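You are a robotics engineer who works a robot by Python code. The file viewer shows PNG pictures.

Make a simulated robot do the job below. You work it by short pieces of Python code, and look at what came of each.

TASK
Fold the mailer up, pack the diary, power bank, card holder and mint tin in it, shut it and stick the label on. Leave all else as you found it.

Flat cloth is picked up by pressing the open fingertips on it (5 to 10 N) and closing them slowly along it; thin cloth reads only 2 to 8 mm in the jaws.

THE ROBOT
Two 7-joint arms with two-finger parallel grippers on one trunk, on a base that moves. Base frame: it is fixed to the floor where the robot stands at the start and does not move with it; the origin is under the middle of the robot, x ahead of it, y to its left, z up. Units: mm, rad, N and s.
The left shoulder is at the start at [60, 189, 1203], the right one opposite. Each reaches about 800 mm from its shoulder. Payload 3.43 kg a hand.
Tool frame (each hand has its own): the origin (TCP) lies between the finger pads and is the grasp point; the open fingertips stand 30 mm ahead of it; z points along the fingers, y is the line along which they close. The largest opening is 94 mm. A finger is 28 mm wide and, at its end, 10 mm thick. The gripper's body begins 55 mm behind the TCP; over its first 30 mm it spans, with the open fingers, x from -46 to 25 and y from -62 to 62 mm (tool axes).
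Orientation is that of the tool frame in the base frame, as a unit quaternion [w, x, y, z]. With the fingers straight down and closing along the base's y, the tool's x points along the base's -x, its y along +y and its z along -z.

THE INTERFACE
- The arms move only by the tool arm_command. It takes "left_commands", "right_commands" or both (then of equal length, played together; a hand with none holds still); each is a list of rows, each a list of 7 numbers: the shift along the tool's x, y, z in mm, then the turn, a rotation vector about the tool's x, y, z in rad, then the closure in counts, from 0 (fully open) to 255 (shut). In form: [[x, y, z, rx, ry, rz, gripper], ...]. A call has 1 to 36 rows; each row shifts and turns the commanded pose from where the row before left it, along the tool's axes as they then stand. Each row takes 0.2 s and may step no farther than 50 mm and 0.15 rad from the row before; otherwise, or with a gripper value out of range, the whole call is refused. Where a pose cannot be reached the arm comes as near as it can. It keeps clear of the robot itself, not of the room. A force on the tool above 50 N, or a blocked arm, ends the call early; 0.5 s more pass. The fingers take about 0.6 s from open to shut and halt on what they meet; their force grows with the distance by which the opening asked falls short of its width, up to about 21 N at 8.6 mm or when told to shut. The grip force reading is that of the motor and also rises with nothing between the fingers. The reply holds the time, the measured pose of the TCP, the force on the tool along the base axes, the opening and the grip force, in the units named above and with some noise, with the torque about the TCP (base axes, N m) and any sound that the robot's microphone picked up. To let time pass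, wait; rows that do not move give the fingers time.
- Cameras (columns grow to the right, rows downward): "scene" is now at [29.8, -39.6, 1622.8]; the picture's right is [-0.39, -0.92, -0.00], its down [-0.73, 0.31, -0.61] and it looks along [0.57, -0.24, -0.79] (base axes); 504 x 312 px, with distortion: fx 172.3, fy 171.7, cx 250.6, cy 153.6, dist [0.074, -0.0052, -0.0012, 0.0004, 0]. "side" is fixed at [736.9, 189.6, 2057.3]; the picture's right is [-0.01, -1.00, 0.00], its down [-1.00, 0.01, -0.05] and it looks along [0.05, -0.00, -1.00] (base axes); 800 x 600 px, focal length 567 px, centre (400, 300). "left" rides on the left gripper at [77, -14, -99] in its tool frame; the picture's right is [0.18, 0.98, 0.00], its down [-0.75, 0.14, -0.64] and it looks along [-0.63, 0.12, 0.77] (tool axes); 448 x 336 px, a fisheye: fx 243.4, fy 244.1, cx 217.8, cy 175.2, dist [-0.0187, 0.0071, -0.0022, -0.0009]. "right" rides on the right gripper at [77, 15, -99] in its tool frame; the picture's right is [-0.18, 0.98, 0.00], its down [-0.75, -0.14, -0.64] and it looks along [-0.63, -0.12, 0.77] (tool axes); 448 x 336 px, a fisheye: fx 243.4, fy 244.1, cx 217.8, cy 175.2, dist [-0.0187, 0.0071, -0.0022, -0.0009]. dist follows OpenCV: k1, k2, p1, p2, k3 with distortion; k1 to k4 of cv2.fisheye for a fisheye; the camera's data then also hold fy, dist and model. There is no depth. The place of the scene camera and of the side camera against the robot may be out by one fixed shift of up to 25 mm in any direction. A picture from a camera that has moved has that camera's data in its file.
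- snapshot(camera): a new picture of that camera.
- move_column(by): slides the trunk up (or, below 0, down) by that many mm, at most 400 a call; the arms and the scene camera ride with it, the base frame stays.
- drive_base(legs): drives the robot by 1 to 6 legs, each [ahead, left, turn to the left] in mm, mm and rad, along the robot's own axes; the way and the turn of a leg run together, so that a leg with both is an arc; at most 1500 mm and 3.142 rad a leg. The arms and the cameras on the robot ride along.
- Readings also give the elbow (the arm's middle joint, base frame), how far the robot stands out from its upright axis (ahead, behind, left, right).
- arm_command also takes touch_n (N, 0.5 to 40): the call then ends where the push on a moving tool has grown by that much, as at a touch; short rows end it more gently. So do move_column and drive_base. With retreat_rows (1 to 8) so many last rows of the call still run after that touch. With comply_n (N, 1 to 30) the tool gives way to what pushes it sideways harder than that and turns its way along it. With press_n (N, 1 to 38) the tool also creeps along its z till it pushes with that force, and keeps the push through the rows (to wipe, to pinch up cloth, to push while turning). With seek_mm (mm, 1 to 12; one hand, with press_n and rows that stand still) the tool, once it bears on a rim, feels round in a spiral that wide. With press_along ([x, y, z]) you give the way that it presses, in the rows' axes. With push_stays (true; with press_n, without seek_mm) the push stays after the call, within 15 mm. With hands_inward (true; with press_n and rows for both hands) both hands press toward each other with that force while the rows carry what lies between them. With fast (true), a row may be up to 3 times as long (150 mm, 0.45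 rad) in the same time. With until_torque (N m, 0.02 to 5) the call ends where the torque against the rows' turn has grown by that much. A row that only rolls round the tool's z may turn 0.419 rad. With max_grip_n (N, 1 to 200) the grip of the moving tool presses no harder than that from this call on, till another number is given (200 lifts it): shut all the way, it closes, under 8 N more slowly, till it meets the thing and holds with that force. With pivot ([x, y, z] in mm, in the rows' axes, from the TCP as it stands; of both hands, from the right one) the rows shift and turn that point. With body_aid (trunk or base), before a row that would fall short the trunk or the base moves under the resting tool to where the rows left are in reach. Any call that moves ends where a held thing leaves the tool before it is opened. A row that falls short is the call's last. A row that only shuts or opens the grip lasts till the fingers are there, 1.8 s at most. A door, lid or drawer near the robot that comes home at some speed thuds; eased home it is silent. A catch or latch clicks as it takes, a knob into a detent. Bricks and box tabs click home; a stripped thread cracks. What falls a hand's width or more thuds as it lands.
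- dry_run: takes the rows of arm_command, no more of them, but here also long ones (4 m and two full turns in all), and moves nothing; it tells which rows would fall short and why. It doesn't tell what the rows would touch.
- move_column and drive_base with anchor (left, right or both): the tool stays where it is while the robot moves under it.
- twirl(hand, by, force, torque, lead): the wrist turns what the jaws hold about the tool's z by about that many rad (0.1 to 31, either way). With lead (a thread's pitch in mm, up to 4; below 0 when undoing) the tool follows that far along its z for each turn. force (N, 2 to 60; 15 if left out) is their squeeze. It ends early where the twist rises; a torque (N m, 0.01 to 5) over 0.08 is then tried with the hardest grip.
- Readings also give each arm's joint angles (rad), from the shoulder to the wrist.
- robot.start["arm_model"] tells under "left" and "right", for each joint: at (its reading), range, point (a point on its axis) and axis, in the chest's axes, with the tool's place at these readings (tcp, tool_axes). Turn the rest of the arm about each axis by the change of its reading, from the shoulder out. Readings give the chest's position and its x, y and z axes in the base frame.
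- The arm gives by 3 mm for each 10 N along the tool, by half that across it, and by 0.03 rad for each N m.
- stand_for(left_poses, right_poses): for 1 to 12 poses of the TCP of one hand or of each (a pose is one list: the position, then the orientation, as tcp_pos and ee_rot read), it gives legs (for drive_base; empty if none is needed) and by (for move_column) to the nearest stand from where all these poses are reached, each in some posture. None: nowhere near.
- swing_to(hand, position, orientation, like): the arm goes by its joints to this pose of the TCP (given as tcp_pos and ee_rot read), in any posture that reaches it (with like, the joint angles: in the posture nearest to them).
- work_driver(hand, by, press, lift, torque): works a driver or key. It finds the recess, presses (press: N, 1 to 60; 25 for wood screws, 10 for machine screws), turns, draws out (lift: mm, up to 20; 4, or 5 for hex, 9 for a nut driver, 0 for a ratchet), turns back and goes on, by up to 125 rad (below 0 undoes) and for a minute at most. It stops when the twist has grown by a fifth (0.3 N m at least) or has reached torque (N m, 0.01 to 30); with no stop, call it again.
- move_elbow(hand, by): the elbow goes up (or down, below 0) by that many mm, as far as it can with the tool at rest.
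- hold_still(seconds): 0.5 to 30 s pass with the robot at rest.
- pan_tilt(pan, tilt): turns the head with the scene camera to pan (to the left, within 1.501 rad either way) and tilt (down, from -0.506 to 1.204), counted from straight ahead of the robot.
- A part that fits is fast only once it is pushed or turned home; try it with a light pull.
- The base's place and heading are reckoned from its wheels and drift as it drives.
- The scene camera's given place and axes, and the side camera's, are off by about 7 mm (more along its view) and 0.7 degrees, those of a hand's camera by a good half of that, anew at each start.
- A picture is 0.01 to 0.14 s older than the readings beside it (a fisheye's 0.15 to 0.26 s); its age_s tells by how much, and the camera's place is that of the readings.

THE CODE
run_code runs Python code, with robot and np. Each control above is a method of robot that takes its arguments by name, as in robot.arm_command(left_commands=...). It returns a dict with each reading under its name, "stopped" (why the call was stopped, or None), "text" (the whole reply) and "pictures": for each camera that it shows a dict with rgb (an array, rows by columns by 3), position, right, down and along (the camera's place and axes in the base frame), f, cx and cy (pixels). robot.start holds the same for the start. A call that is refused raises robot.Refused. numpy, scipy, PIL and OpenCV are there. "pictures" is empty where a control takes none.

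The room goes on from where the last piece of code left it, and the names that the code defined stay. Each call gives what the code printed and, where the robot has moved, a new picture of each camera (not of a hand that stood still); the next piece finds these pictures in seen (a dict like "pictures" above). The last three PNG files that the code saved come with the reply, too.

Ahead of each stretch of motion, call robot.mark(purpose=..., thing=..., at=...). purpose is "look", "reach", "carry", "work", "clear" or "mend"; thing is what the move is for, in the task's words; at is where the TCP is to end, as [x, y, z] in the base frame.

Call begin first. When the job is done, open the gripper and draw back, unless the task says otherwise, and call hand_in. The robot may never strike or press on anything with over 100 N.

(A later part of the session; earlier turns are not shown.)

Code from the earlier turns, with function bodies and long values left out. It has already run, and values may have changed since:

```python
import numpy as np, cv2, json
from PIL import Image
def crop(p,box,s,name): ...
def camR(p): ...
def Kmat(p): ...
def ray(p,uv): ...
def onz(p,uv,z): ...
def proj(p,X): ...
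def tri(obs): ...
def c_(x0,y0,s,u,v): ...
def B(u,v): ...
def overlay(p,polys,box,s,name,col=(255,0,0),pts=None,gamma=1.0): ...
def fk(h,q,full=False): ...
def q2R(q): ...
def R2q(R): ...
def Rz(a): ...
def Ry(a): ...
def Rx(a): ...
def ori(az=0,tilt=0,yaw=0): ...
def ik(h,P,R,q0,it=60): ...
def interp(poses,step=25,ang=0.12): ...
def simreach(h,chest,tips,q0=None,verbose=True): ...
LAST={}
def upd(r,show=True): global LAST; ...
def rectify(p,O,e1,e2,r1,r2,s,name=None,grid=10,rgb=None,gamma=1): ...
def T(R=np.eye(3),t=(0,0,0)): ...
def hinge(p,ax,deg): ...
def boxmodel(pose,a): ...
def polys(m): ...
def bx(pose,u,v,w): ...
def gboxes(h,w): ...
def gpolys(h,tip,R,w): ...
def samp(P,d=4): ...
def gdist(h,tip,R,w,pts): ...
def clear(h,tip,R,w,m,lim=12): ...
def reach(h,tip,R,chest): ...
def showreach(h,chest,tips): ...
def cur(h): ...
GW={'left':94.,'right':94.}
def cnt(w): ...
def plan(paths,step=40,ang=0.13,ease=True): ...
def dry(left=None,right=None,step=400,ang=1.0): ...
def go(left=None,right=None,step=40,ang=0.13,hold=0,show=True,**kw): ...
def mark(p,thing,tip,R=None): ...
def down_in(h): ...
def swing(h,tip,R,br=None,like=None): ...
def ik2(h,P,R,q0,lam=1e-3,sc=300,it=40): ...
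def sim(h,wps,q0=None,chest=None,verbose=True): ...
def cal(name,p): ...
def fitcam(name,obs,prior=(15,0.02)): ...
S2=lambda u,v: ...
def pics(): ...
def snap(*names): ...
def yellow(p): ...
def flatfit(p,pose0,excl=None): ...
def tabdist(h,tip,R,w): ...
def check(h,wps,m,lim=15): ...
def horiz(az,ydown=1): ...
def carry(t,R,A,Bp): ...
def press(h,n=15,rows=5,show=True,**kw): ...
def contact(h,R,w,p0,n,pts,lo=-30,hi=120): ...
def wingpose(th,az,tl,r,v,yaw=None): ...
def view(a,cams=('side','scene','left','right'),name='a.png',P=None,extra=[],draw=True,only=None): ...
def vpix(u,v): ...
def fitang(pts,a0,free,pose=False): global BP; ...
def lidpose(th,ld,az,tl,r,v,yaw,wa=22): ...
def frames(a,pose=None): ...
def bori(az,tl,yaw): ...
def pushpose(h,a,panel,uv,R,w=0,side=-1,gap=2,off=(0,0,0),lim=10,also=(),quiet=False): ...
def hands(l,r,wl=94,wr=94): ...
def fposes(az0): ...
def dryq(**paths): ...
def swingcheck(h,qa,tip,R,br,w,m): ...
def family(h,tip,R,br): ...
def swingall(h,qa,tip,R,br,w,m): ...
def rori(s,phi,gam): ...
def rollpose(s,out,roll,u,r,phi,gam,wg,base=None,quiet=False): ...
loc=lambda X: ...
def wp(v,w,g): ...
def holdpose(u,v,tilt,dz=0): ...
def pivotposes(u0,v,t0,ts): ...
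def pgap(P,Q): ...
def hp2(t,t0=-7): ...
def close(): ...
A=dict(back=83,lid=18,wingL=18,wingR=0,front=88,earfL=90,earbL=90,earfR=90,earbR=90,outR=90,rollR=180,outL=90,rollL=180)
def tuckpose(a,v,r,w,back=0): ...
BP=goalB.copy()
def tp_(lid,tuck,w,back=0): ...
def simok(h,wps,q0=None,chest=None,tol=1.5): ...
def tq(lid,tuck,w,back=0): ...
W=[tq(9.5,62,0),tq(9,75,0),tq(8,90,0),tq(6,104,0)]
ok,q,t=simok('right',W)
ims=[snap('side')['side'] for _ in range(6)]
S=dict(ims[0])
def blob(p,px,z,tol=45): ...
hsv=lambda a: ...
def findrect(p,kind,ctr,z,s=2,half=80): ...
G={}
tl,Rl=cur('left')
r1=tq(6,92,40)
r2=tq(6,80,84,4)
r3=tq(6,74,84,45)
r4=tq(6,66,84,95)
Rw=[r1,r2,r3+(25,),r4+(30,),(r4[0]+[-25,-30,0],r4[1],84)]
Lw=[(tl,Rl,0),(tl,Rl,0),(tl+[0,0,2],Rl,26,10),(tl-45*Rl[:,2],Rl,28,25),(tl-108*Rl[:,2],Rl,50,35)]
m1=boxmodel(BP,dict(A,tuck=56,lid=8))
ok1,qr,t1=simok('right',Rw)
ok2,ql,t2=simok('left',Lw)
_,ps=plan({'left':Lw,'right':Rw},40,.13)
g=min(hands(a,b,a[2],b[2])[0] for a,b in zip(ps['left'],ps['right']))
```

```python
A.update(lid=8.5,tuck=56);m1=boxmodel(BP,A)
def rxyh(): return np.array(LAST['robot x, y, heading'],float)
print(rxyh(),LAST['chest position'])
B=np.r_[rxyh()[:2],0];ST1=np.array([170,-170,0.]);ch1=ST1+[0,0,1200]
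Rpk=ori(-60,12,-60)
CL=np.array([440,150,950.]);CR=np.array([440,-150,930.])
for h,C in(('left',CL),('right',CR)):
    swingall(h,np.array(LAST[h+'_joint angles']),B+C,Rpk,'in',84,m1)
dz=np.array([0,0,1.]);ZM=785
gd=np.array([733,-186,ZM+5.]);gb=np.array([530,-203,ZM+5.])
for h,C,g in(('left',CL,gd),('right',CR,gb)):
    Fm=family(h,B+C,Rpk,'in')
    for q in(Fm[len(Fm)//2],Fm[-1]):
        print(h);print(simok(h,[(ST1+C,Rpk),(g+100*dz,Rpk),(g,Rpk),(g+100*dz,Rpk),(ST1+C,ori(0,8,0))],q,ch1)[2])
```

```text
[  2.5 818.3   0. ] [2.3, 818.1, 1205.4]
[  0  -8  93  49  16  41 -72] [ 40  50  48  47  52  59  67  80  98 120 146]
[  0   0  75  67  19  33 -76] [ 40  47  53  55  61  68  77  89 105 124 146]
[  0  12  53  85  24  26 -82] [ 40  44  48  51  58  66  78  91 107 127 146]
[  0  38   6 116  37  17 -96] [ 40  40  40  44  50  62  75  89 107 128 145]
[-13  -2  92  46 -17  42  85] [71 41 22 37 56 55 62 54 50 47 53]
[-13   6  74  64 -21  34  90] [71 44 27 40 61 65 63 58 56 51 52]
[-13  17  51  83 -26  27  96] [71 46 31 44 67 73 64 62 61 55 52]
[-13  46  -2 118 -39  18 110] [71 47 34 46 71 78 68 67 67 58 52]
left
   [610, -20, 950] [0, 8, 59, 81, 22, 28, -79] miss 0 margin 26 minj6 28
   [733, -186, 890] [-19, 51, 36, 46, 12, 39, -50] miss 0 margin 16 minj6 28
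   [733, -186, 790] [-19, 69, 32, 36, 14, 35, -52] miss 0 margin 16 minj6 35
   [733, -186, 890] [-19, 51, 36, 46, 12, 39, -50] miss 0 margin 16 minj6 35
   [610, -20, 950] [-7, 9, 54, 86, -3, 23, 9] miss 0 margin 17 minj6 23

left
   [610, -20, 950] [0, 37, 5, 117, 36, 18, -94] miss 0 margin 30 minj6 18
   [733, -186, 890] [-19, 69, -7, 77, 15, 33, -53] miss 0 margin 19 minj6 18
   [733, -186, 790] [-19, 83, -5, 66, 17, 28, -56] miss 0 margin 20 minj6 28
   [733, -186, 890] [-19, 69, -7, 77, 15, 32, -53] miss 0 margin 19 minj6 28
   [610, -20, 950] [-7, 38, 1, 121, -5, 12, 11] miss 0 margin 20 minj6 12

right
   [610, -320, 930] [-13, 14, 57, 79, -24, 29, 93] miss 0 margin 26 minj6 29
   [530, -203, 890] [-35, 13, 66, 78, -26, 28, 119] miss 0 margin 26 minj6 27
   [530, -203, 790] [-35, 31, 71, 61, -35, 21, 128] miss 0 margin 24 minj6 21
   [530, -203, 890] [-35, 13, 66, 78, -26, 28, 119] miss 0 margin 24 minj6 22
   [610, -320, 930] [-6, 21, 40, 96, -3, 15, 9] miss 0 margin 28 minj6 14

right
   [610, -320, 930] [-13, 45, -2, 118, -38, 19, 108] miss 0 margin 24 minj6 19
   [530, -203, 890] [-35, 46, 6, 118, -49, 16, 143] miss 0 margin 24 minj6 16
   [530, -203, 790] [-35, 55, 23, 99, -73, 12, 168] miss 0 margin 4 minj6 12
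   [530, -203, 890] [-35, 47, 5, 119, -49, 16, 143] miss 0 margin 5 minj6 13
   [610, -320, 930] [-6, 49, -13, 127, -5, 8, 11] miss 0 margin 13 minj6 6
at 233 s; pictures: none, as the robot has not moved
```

```python
ST1=np.array([168,-115,0.]);ch1=ST1+[0,0,1200]
def like(h,t,R,br,j3=60): 
    return min(family(h,t,R,br),key=lambda q:abs(np.degrees(q[2])-j3))
for h,C,g in(('left',CL,gd),('right',CR,gb)):
    Fm=family(h,B+C,Rpk,'in');print(h);print(simok(h,[(ST1+C,Rpk),(g+100*dz,Rpk),(g,Rpk)],Fm[-1],ch1)[2])
mark('reach','diary',gd,Rpk)
swing('left',B+CL,Rpk,like=like('left',B+CL,Rpk,'in',70))
mark('reach','power bank',gb,Rpk)
swing('right',B+CR,Rpk,like=like('right',B+CR,Rpk,'in',70))
def drive(x,y,th=0.):
    x0,y0,h0=rxyh();d=Rz(-np.degrees(h0))@np.array([x-x0,y-y0,0])
    r=upd(robot.drive_base(legs=[[float(d[0]),float(d[1]),float(th-h0)]]));print(LAST['robot x, y, heading'],LAST['chest position']);return r
print(LAST['robot x, y, heading'])
```

```text
left
   [608, 35, 950] [0, 37, 5, 117, 36, 18, -94] miss 0 margin 30 minj6 18
   [733, -186, 890] [-24, 74, -9, 69, 12, 37, -44] miss 0 margin 17 minj6 18
   [733, -186, 790] [-24, 89, -8, 57, 13, 33, -46] miss 0 margin 17 minj6 33

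right
   [608, -265, 930] [-13, 45, -2, 118, -38, 19, 108] miss 0 margin 24 minj6 19
   [530, -203, 890] [-27, 39, 16, 119, -67, 13, 153] miss 0 margin 19 minj6 13
   [530, -203, 790] [-27, 44, 43, 91, -85, 12, 172] miss 0 margin 0 minj6 12

t 234.7 stopped: None
left tip [442.6 968.4 949.6] dir [0.1, -0.18, -0.98] F [0.0, 0.6, 0.2] T [0.0, 0.0, 0.0] w 50.0 gf 0.0 q [0, 15, 45, 91, 26, 25, -84]
right tip [ 498.6  658.  1043.5] dir [0.92, 0.0, -0.39] F [0.6, 0.3, 0.1] T [-0.02, 0.01, 0.0] w 84.0 gf 0.0 q [-6, 30, 21, 137, 6, -75, -89]
  > stops so far: 2, the hardest at 74 N
t 238.4 stopped: None
left tip [442.9 968.4 949.8] dir [0.1, -0.18, -0.98] F [-0.6, 0.0, -0.8] T [0.0, -0.01, 0.04] w 50.0 gf 0.1 q [0, 15, 44, 92, 26, 25, -83]
right tip [441.6 668.2 929.9] dir [0.1, -0.18, -0.98] F [0.4, 0.0, -1.2] T [0.0, 0.02, -0.02] w 84.0 gf 0.1 q [-12, 19, 46, 89, 153, -26, -83]
  > stops so far: 2, the hardest at 74 N
[2.5, 818.3, 0.006]
at 238 s; pictures: scene, right, left, side
```

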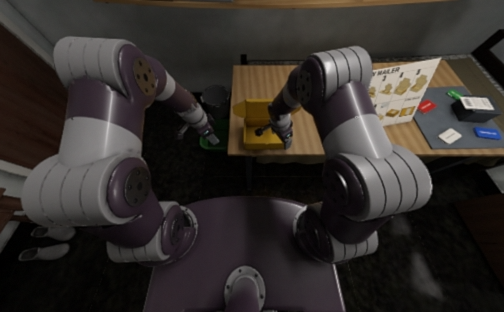

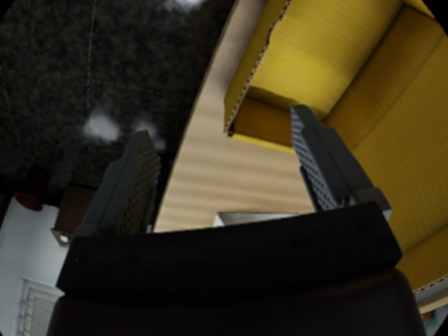

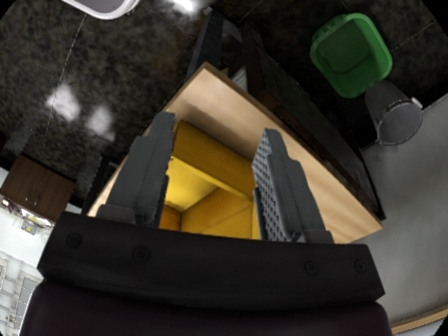

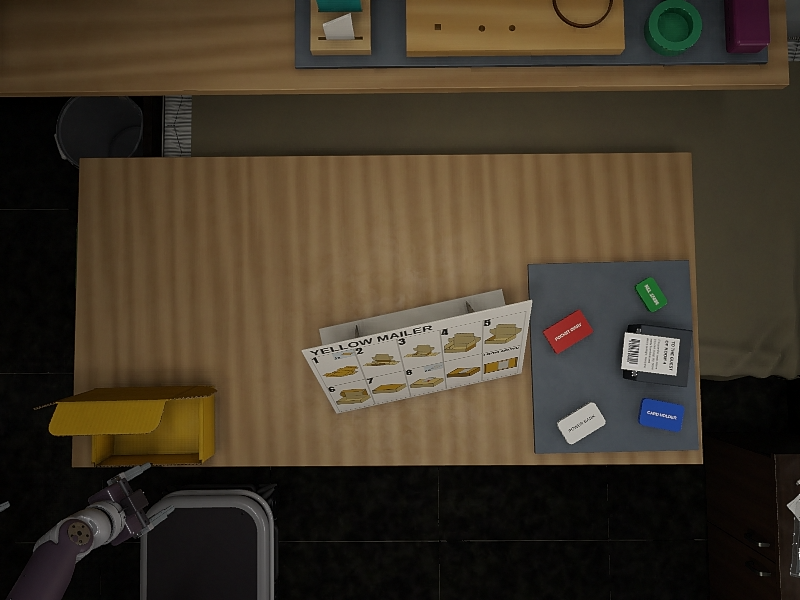

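```python
CARD=np.array([[558,334,783],[643,-79,783],[790,-45,1050],[707,365,1050.]]);CARDB=np.array([[745,371,783],[829,-39,783],[790,-45,1050],[707,365,1050.]])
def world(a=None): 
    m=boxmodel(BP,A if a is None else a);m['card']=CARD;m['cardb']=CARDB;return m
def drivecheck(pts,m=None):
    m=m or world();S_={k:samp(v,8) for k,v in m.items() if not k.startswith('slot')};b0=rxyh()[:2];prev=b0;best={}
    for p in pts:
        p=np.array(p,float)
        for f in np.linspace(0,1,max(2,int(np.linalg.norm(p-prev)/20))):
            d=np.r_[prev+f*(p-prev)-b0,0]
            for h in('left','right'):
                t,R=cur(h)
                for k,P_ in S_.items():
                    g=gdist(h,t+d,R,max(GW[h],61),P_)[0]
                    if g<best.get(h,(1e9,))[0]: best[h]=(round(g),k,(b0+d[:2]).round().tolist())
        prev=p
    print(best);return min(v[0] for v in best.values())
drivecheck([ST1[:2]]);g=drivecheck([(5,420),ST1[:2]])
def drive2(pts,th=0.):
    x0,y0,h0=rxyh();legs=[];prev=np.array([x0,y0])
    for i,p in enumerate(pts):
        d=Rz(-np.degrees(h0))@np.r_[np.array(p,float)-prev,0];legs.append([float(d[0]),float(d[1]),0.]);prev=np.array(p,float)
    r=upd(robot.drive_base(legs=legs));print(LAST['robot x, y, heading'],LAST['chest position']);return r
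if g>25:
    mark('reach','diary',gd,Rpk);r=drive2([(5,420),ST1[:2]])
```

```text
{'left': (5, 'tuck', [67.0, 453.0]), 'right': (46, 'tuck', [10.0, 778.0])}
{'left': (50, 'tuck', [4.0, 641.0]), 'right': (53, 'tuck', [2.0, 818.0])}
t 243.8 stopped: None
left tip [600.8  42.4 950.6] dir [0.1, -0.18, -0.98] F [0.1, 0.1, 0.3] T [-0.06, -0.02, -0.02] w 50.0 gf 0.1 q [0, 15, 44, 92, 26, 25, -83]
right tip [ 600.6 -257.3  931. ] dir [0.1, -0.19, -0.98] F [0.4, 0.8, 0.9] T [-0.01, 0.01, 0.0] w 84.0 gf 0.1 q [-12, 19, 46, 89, 153, -26, -83]
  > stops so far: 2, the hardest at 74 N
[158.9, -103.6, 0.003] [161.0, -104.6, 1197.9]
at 244 s; pictures: scene, right, left, side
```

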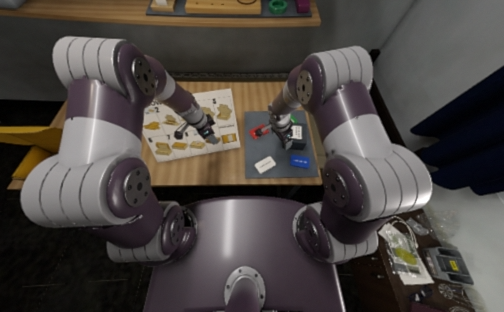

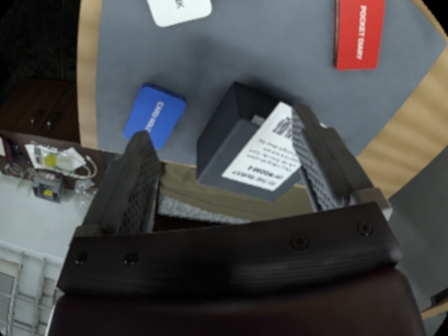

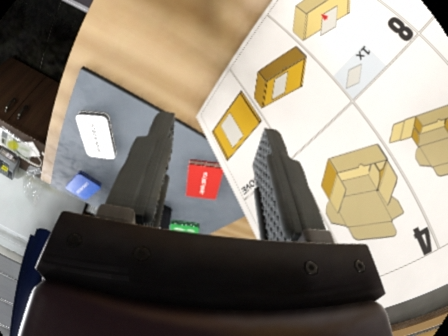

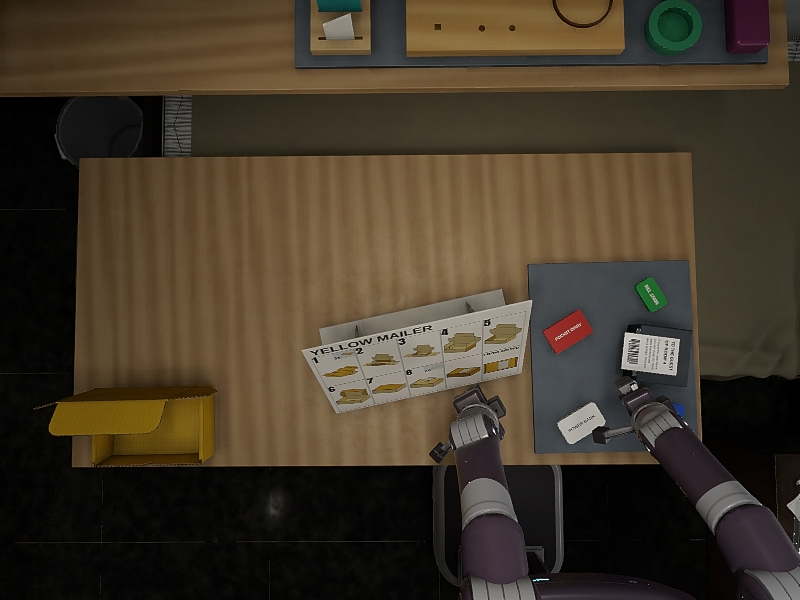

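```python
def avg(n,k=5):
    ims=[snap(n)[n] for _ in range(k)];S=dict(ims[-1]);S['rgb']=np.mean([i['rgb'].astype(float) for i in ims],0).astype(np.uint8);return S
L1,R1,S1,C1=avg('left'),avg('right'),avg('side',3),avg('scene',3)
crop(L1,(40,0,448,260),3.8,'a.png');crop(R1,(100,0,420,220),4.6,'b.png')
for n,k in(('diary','red'),('bank','white'),('holder','blue')):
    for cn,p in(('L',L1),('R',R1),('scene',C1),('side',S1)):
        try: print(n,cn,findrect(p,k,G[n][0],798))
        except Exception as e: print(n,cn,'-')
```

```text
diary L (array([ 739.4, -170.9]), 100.4, 60.2, -58.6)
diary R (array([ 742.9, -163.6]), 92.3, 60.3, -59.2)
diary scene (array([ 735. , -169.4]), 103.3, 70.1, -58.6)
diary side (array([ 730.3, -178.9]), 97.1, 59.5, -59.5)
bank L (array([ 534.2, -198.2]), 99.2, 58.8, -59.0)
bank R (array([ 530.2, -235.4]), 159.5, 93.0, 0.0)
bank scene (array([ 536.9, -196.3]), 97.0, 58.7, -59.0)
bank side (array([ 529.4, -202.5]), 97.1, 57.5, -60.2)
holder L (array([ 552.8, -374.7]), 100.5, 63.4, 79.6)
holder R (array([ 555.1, -364.5]), 93.7, 60.7, 78.7)
holder scene (array([ 552.6, -369.5]), 94.4, 63.9, 78.5)
holder side (array([ 562. , -390.4]), 127.5, 125.0, -90.0)
at 244 s; pictures: a.png, b.png
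```

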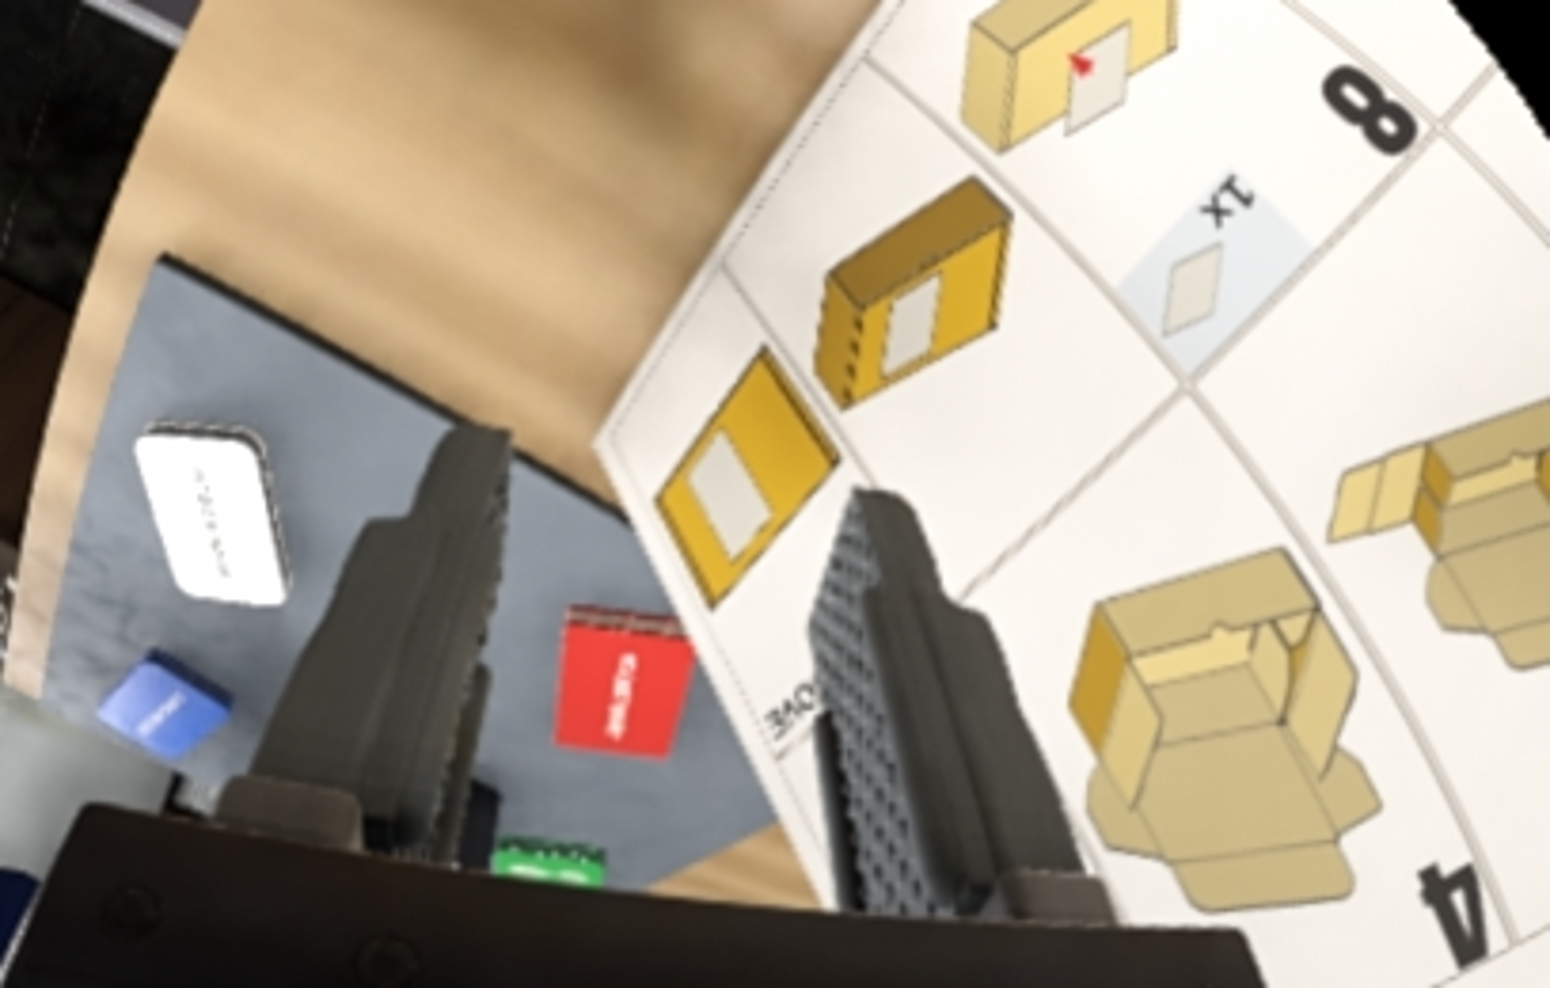

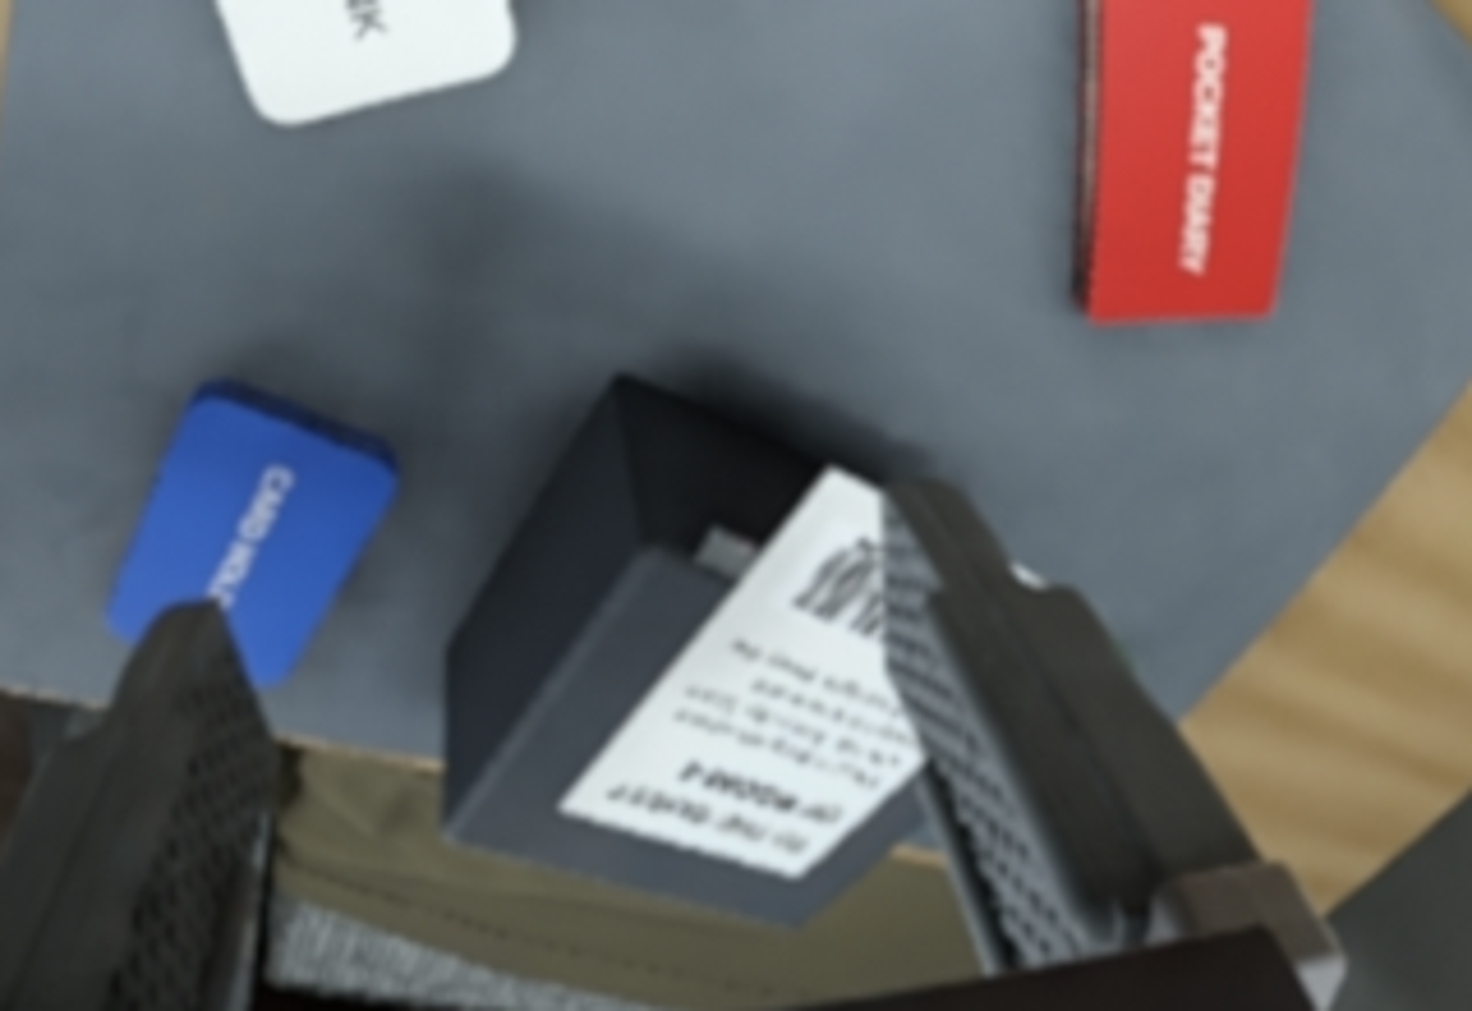

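```python
fa=lambda x,y:[(40+(x+.5)/3.8-.5,(y+.5)/3.8-.5)];fb=lambda x,y:[(100+(x+.5)/4.6-.5,(y+.5)/4.6-.5)]
for a_,b_ in(((555,742),(1090,322)),((668,757),(1275,315))): print('diary',tri([(L1,fa(*a_)),(R1,fb(*b_))]))
print('card corner',onz(L1,fa(597,440),782),onz(L1,fa(900,0),782))
b0=onz(R1,fb(620,374),785)[0];print('disp bottom',b0,onz(R1,fb(448,650),785))
for z in(855,860,865,870,875): print(z,onz(R1,fb(645,547),z)[0].round(),onz(R1,fb(442,830),z)[0].round(),onz(R1,fb(797,927),z)[0].round(),'label',onz(R1,fb(832,465),z)[0].round(),onz(R1,fb(558,808),z)[0].round(),onz(R1,fb(797,880),z)[0].round())
OFF=np.array([7,8,0.]);O=CARD[1]+OFF;e1=(CARD[1]-CARD[0]);e1/=np.linalg.norm(e1);e2=CARD[1]-CARD[2];e2/=np.linalg.norm(e2)
im=rectify(L1,O,e1,e2,(-290,20),(-310,10),3.4,'a.png',grid=0)
im=rectify(S1,O-OFF,e1,e2,(-440,20),(-320,10),3.,'b.png',grid=0)
```

```text
diary (array([ 733.4, -215.1,  807.3]), [1.3, 1.3])
diary (array([ 782.6, -185.5,  807.6]), [1.1, 1.1])
card corner [[645.4 -65.9 782. ]] [[606.8 124.3 782. ]]
disp bottom [ 639.1 -287.1  785. ] [[ 624.9 -396.   785. ]]
855 [ 639. -290.  855.] [ 625. -397.  855.] [ 748. -415.  855.] label [ 667. -257.  855.] [ 652. -379.  855.] [ 734. -391.  855.]
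860 [ 637. -286.  860.] [ 623. -391.  860.] [ 743. -408.  860.] label [ 664. -254.  860.] [ 649. -373.  860.] [ 729. -385.  860.]
865 [ 635. -283.  865.] [ 621. -384.  865.] [ 738. -401.  865.] label [ 661. -251.  865.] [ 647. -367.  865.] [ 724. -379.  865.]
870 [ 633. -279.  870.] [ 620. -378.  870.] [ 733. -394.  870.] label [ 658. -249.  870.] [ 645. -361.  870.] [ 720. -372.  870.]
875 [ 631. -276.  875.] [ 618. -371.  875.] [ 728. -387.  875.] label [ 656. -246.  875.] [ 642. -355.  875.] [ 715. -366.  875.]
at 244 s; pictures: a.png, b.png
```

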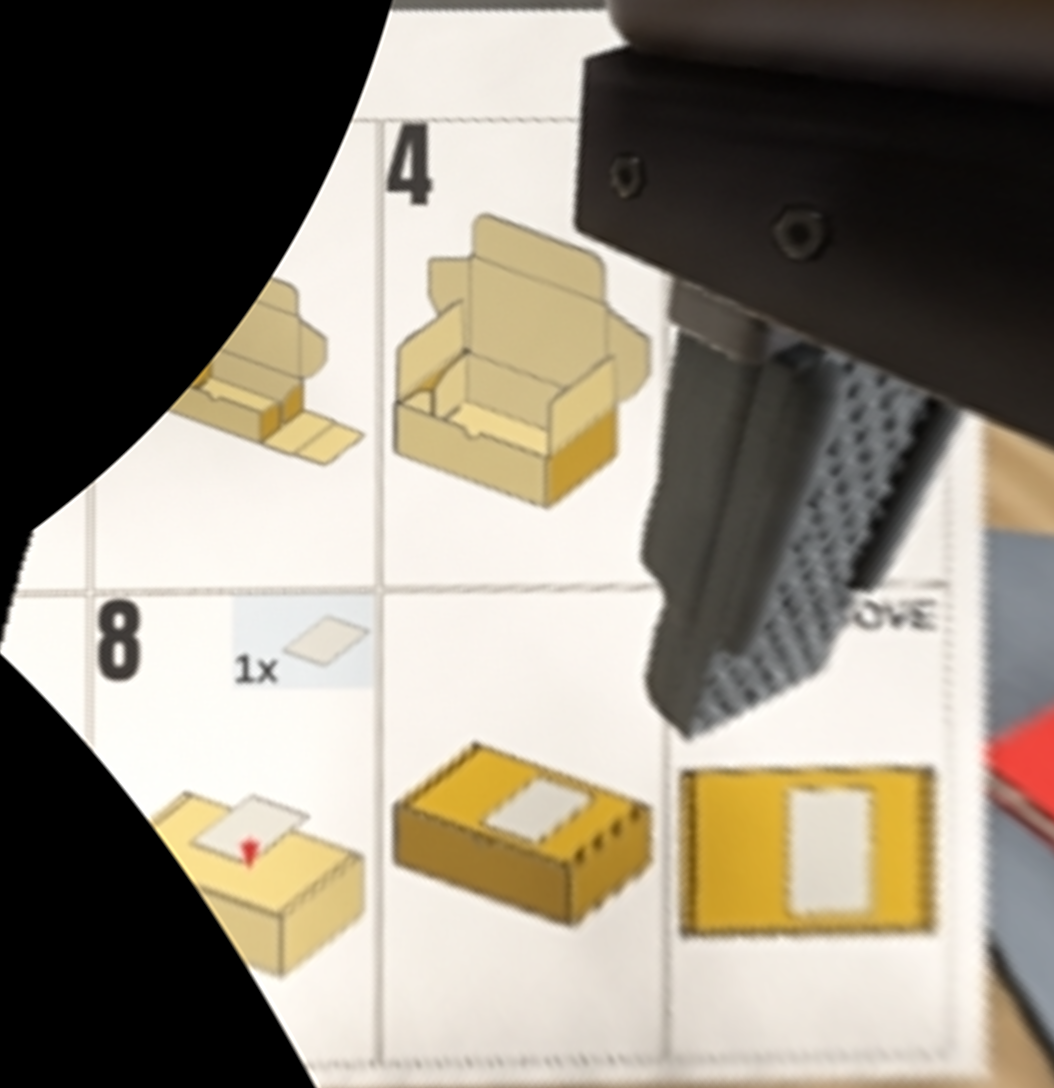

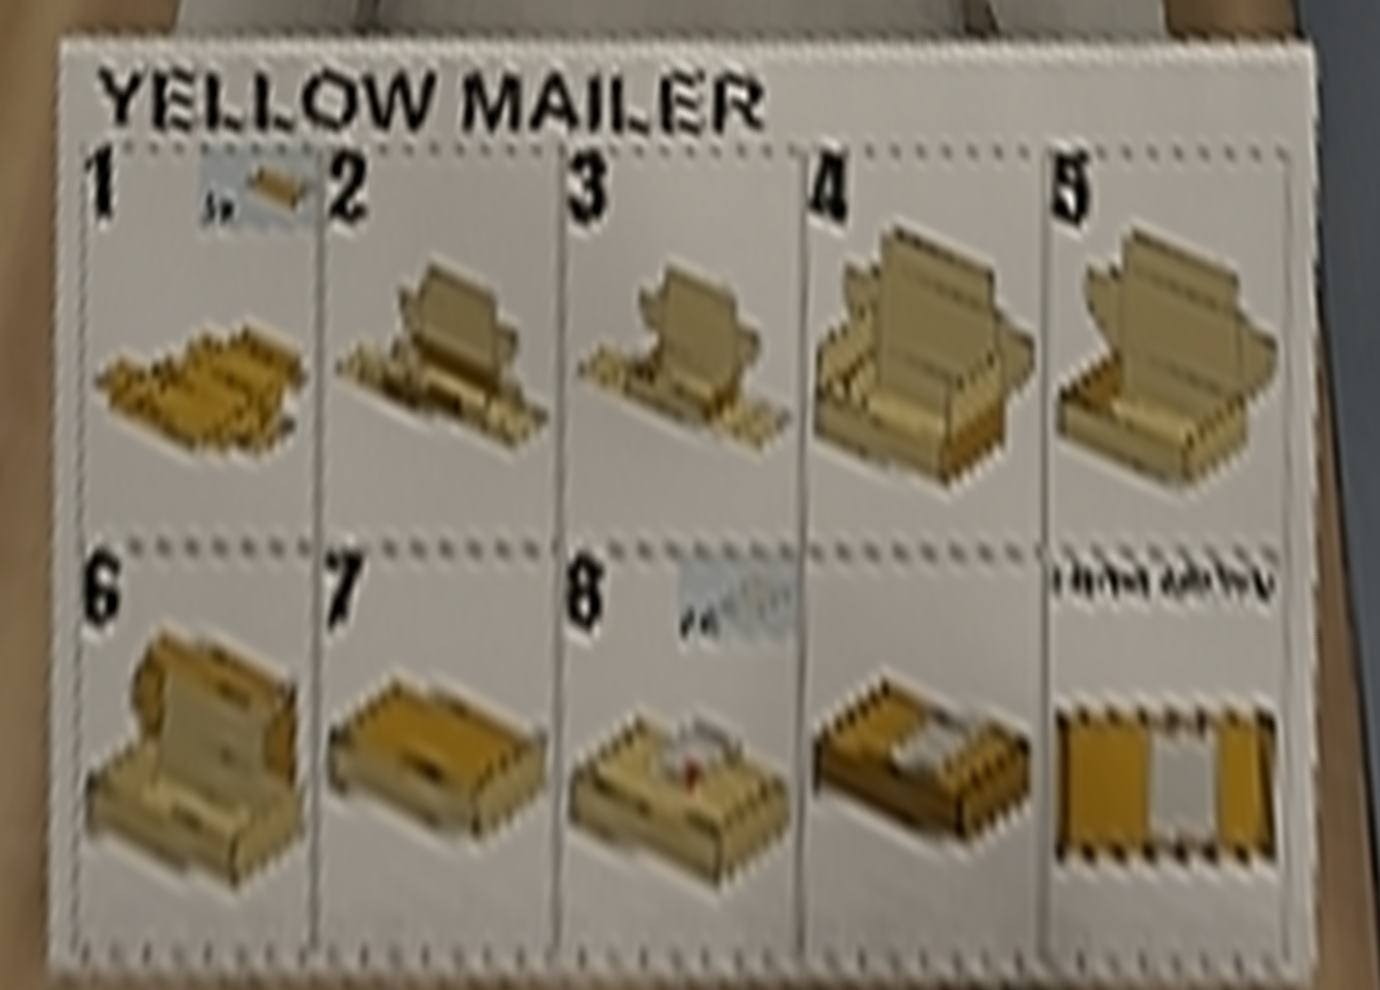

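```python
OFF=np.array([3,13,0.])
DISP=np.array([[639,-287],[625,-396],[746,-412],[760,-303.]])
def mat_obs(off=np.zeros(3),label=True):
    m={'card':CARD+OFF+off,'cardb':CARDB+OFF+off,'disptop':np.c_[DISP,[859]*4]+off}
    for i in range(4): m['disp%d'%i]=np.array([np.r_[DISP[i],785],np.r_[DISP[(i+1)%4],785],np.r_[DISP[(i+1)%4],859],np.r_[DISP[i],859]])+off
    if label: m['label']=np.array([[664,-254,861],[649,-373,861],[729,-385,861],[743,-265,861.]])+off
    return m
def chk(h,wps,m,lim=40):
    _,poses=plan({h:wps},15,0.08);S_={k:samp(v,6) for k,v in m.items() if not k.startswith('slot')};worst={}
    for t,R,w in poses[h]:
        for k,P_ in S_.items():
            d,part,_=gdist(h,t,R,w,P_)
            if d<lim and d<worst.get(k,(1e9,))[0]: worst[k]=(round(d),part,np.round(t).astype(int).tolist())
    print(' ',h,worst);return min([v[0] for v in worst.values()]+[lim])
def both(Lw,Rw):
    _,ps=plan({'left':Lw,'right':Rw},25,.1);g=min(hands(a,b,a[2],b[2])[0] for a,b in zip(ps['left'],ps['right']));print('  hands',round(g));return g
mo=mat_obs()
Rb=ori(-59.5,18,-59.5);gb=np.array([534,-189,794.])
Rw=[(np.array([535,-190,885.]),Rb,84,35),(gb+[-4,6,30],Rb,84,28),(gb+[0,0,8],Rb,84,14),(gb,Rb,84,6)]
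ok,qr,t=simok('right',Rw);print(t);c=chk('right',Rw,mo);g=both([cur('left')+(50,)]*4,Rw)
if ok and c>12 and g>25:
    mark('reach','power bank',gb,Rb)
    r=go(right=Rw+[(gb,Rb,64),(gb,Rb,44)],hold=3)
    P=snap('right');crop(P['right'],(60,0,400,240),2.5,'a.png')
```

```text
[535, -190, 885] [-31, 15, 63, 84, 135, -26, -48] miss 0 margin 14 minj6 25
   [530, -183, 824] [-32, 24, 69, 72, 129, -23, -39] miss 0 margin 26 minj6 23
   [534, -189, 802] [-31, 28, 71, 68, 126, -22, -38] miss 0 margin 24 minj6 22
   [534, -189, 794] [-31, 30, 71, 66, 125, -22, -37] miss 0 margin 24 minj6 22

  right {}
  hands 82
t 247.7 stopped: None
left tip [602.1  42.2 949.8] dir [0.1, -0.18, -0.98] F [-0.3, 0.4, -0.7] T [0.01, 0.01, -0.03] w 50.0 gf 0.0 q [0, 15, 44, 92, 26, 25, -83]
right tip [ 534.8 -190.2  794.3] dir [0.16, -0.26, -0.95] F [0.0, 0.6, 0.5] T [0.03, 0.01, 0.03] w 55.3 gf 21.1 q [-31, 30, 69, 68, 123, -22, -35]
  > right joints allow a turn about the tool's z of: [3.84, -3.142]
  > stops so far: 2, the hardest at 74 N
at 248 s; pictures: scene, right, side, a.png
```

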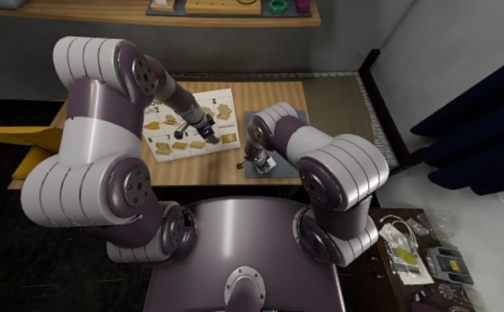

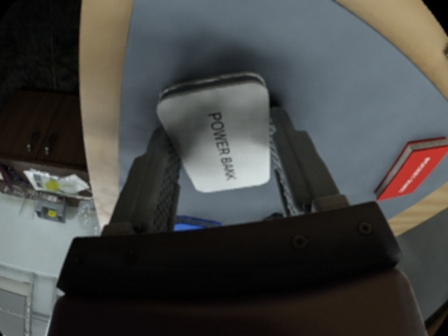

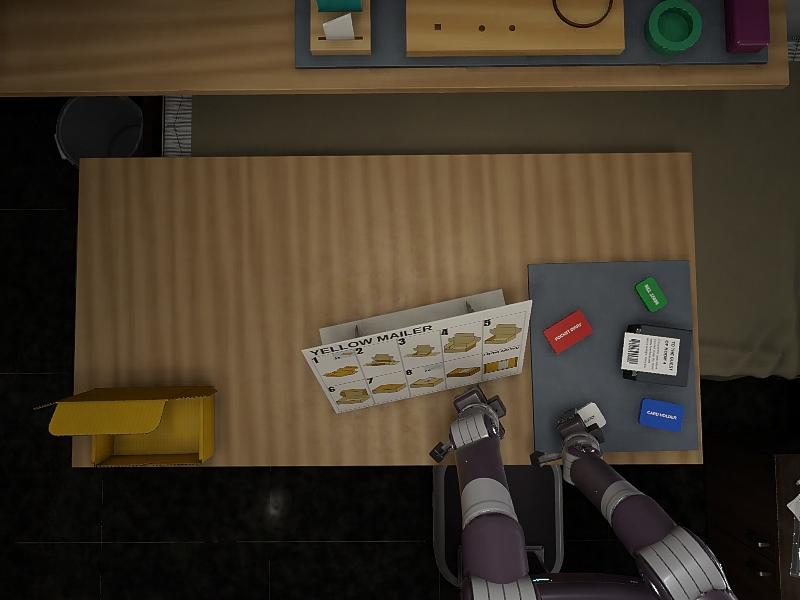

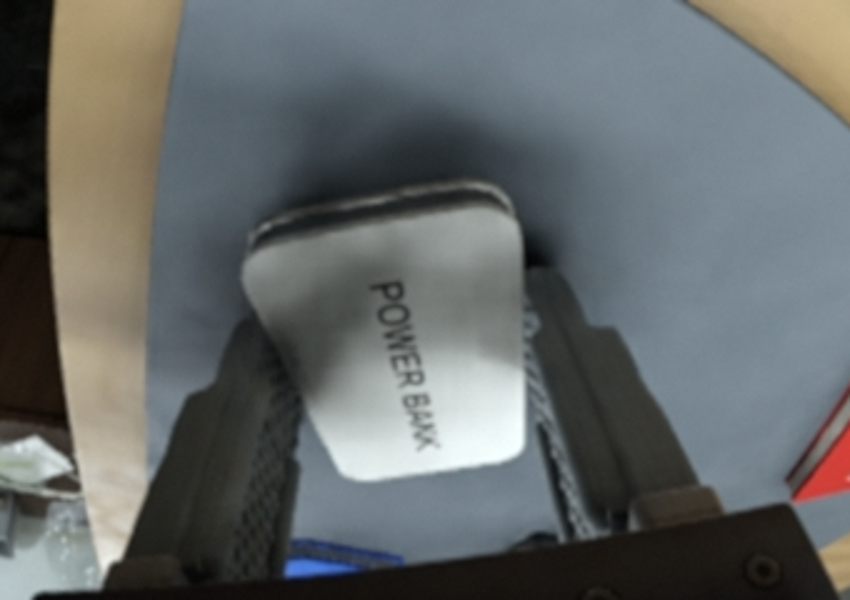

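```python
tl,Rl=cur('left');tr,Rr_=cur('right')
Rd=ori(-59,12,-59);gd=np.array([734,-162,792.5])+7*np.array([.515,-.857,0])
Rc=ori(-38,18,-38)
Rw=[(tr+[0,0,25],Rb,44,15),(np.array([530,-235,890.]),Rb,44,35),(np.array([545,-295,925.]),Rc,44,35)]+[(np.array([545,-295,925.]),Rc,44)]*3
Lw=[(tl,Rl,60),(np.array([600,-5,948.]),Rl,74,35),(np.array([622,-115,935.]),Rl,82,38),(np.array([712,-178,895.]),Rd,82,38),(gd+[0,-3,42],Rd,82,25),(gd+[0,0,7],Rd,82,16)]
ok1,qr,t1=simok('right',Rw[:3]);ok2,ql,t2=simok('left',Lw);print(t1,t2);c=min(chk('right',Rw,mo),chk('left',Lw+[(gd,Rd,82)],mo));g=both(Lw,Rw)
```

```text
[535, -190, 819] [-31, 26, 67, 74, 126, -22, -38] miss 0 margin 26 minj6 22
   [530, -235, 890] [-24, 10, 64, 90, 127, -22, -46] miss 0 margin 28 minj6 22
   [545, -295, 925] [-9, 0, 63, 100, 109, -14, -64] miss 0 margin 18 minj6 14
    [602, 42, 950] [0, 16, 44, 92, 25, 25, -83] miss 0 margin 30 minj6 25
   [600, -5, 948] [-8, 17, 43, 92, 25, 23, -75] miss 0 margin 30 minj6 23
   [622, -115, 935] [-23, 29, 36, 83, 18, 24, -54] miss 0 margin 31 minj6 23
   [712, -178, 895] [-25, 57, 21, 55, 11, 37, -42] miss 0 margin 18 minj6 25
   [738, -171, 834] [-24, 72, 16, 43, 11, 39, -43] miss 0 margin 16 minj6 37
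   [738, -168, 800] [-23, 78, 15, 39, 11, 38, -44] miss 0 margin 16 minj6 38

  right {}
  left {'card': (22, 'cam', [738, -168, 792])}
  hands 70
at 248 s; pictures: none, as the robot has not moved
```

```python
mark('reach','diary',gd,Rd)
r=go(left=Lw+[(gd,Rd,82,6),(gd,Rd,64),(gd,Rd,45)],right=Rw+[Rw[-1]]*3,hold=3)
P=snap('left','right');i1=overlay(P['left'],[],(60,0,400,260),2.2,None);i2=overlay(P['right'],[],(60,0,400,260),2.2,None);Image.fromarray(np.hstack([i1,i2])).save('a.png')
```

```text
t 253.6 stopped: None
left tip [ 737.6 -170.4  793.8] dir [0.11, -0.18, -0.98] F [-0.2, -0.9, 0.7] T [0.01, 0.02, 0.01] w 57.2 gf 20.8 q [-23, 79, 15, 39, 11, 38, -44]
right tip [ 544.3 -295.7  924. ] dir [0.24, -0.19, -0.95] F [0.3, 0.1, -1.8] T [0.03, 0.01, 0.0] w 55.3 gf 20.4 q [-9, -1, 64, 100, 108, -14, -63]
  > left joints allow a turn about the tool's z of: [2.269, -3.665]
  > right joints allow a turn about the tool's z of: [4.538, -2.967]
  > stops so far: 2, the hardest at 74 N
at 254 s; pictures: scene, right, left, side, a.png
```

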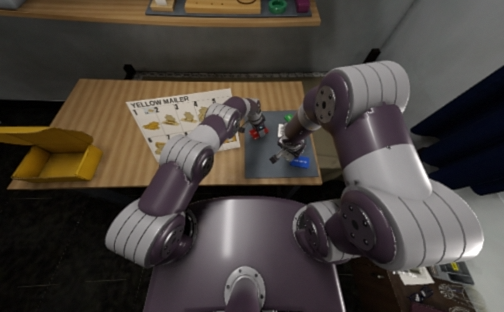

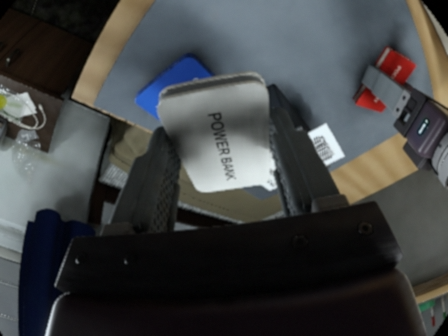

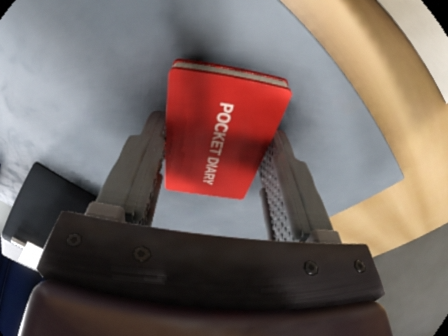

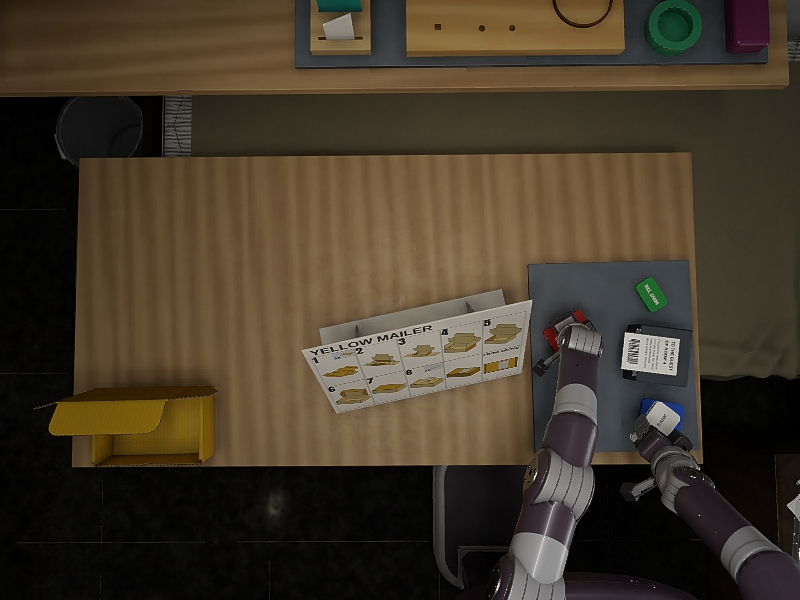

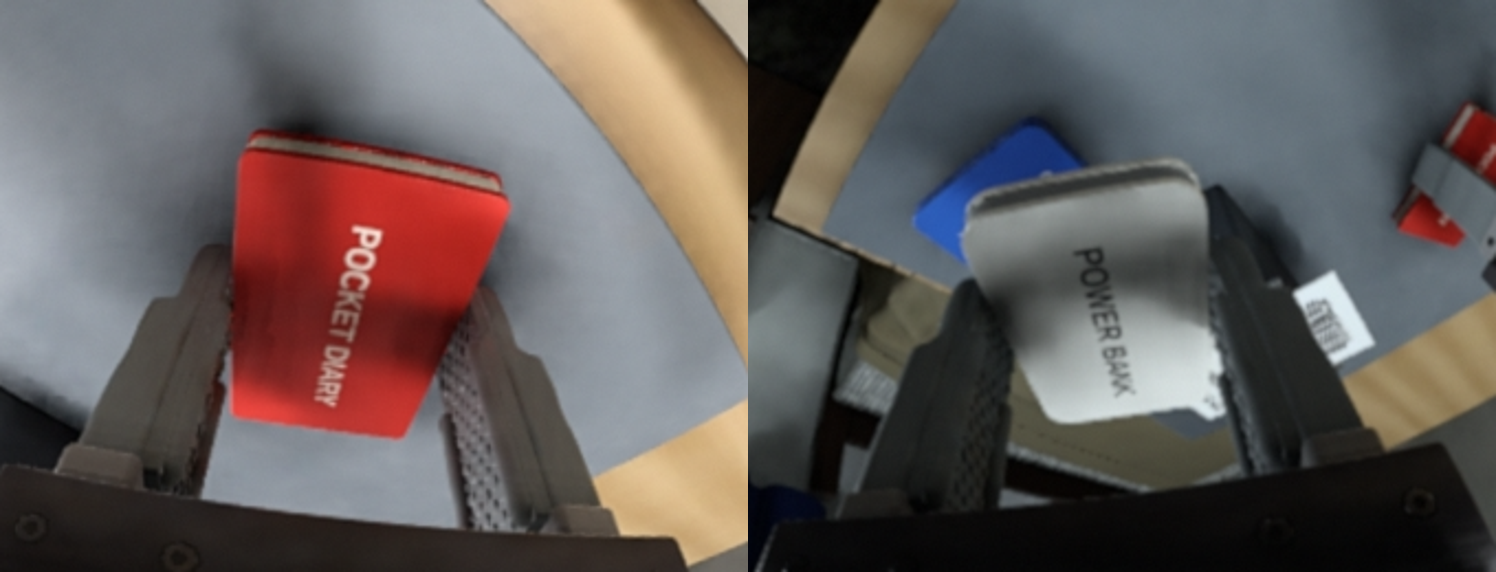

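```python
tl,Rl=cur('left');GD=dict(left=tl[2],right=794.3)
Rp=ori(0,12,0)
Lw=[(tl+[0,-3,30],Rd,45,15),(np.array([705,-175,895.]),Rd,45,32),(np.array([620,-110,925.]),ori(-45,12,-45),45,38),(np.array([585,0,925.]),ori(-10,12,-10),45,38)]
ok,ql,t=simok('left',Lw);print(t);c=chk('left',Lw,mo);g=both(Lw,[cur('right')+(55,)]*4)
ST2=np.array([12,700,0.])
print(simok('left',[(Lw[-1][0]+ST2-[159,-104,0],Lw[-1][1]),(bx(BP,-10,42,95),Rp),(bx(BP,12,42,8),Rp)],ql,ST2+[0,0,1200])[2])
Rq=ori(0,18,0)
print(simok('right',[(cur('right')[0]+ST2-[159,-104,0],cur('right')[1]),(bx(BP,-20,-42,95),Rq),(bx(BP,8,-42,8),Rq)],None,ST2+[0,0,1200])[2])
if ok and c>15 and g>25:
    mark('carry','diary and power bank',bx(BP,12,42,8),Rp)
    r=go(left=Lw)
    g=drivecheck([ST2[:2]])
    if g>25 and not r['stopped']: r=drive2([ST2[:2]]);P=view(A)
```

```text
[738, -173, 824] [-24, 74, 16, 41, 11, 39, -43] miss 0 margin 16 minj6 38
   [705, -175, 895] [-25, 54, 23, 57, 11, 36, -42] miss 0 margin 17 minj6 36
   [620, -110, 925] [-24, 29, 37, 85, 13, 19, -34] miss 0 margin 21 minj6 19
   [585, 0, 925] [-13, 19, 40, 102, -6, 7, 10] miss 0 margin 37 minj6 7

  left {'card': (29, 'cam', [738, -171, 804])}
  hands 85
   [438, 804, 925] [-14, 20, 41, 101, -7, 7, 10] miss 0 margin 38 minj6 7
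   [534, 763, 878] [-17, 42, 34, 74, -11, 19, 27] miss 0 margin 36 minj6 8
   [556, 763, 791] [-16, 60, 31, 60, -11, 17, 27] miss 0 margin 36 minj6 17

   [397, 508, 924] [-8, 1, 63, 99, 108, -14, -63] miss 0 margin 19 minj6 14
   [525, 679, 878] [-24, 51, 13, 94, 129, -9, -107] miss 0 margin 21 minj6 9
   [553, 679, 791] [-22, 68, 12, 78, 127, -8, -106] miss 0 margin 36 minj6 8

t 257.0 stopped: None
left tip [584.    2.5 925.8] dir [0.21, -0.04, -0.98] F [-0.5, 0.0, -0.6] T [-0.01, -0.01, 0.02] w 57.2 gf 20.7 q [-13, 19, 40, 103, -3, 6, 6]
right tip [ 544.6 -295.4  924. ] dir [0.25, -0.19, -0.95] F [-0.5, 0.2, -0.6] T [0.01, 0.01, 0.03] w 55.3 gf 21.4 q [-9, 0, 63, 100, 109, -14, -63]
  > left joints allow a turn about the tool's z of: [5.76, -2.967]
  > stops so far: 2, the hardest at 74 N
{'left': (48, 'tuck', [53.0, 473.0]), 'right': (104, 'outR', [12.0, 700.0])}
t 261.5 stopped: None
left tip [443.9 801.5 924.7] dir [0.2, -0.04, -0.98] F [-0.2, -0.1, -1.3] T [-0.01, 0.0, 0.01] w 57.2 gf 21.4 q [-13, 19, 40, 103, -4, 7, 7]
right tip [401.9 504.7 923. ] dir [0.24, -0.19, -0.95] F [0.5, -0.2, -0.9] T [0.03, 0.0, 0.0] w 55.3 gf 21.3 q [-9, 0, 63, 100, 109, -14, -63]
  > stops so far: 2, the hardest at 74 N
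[15.9, 689.8, 0.005] [18.6, 693.7, 1196.4]
at 262 s; pictures: scene, right, left, side, a.png
```

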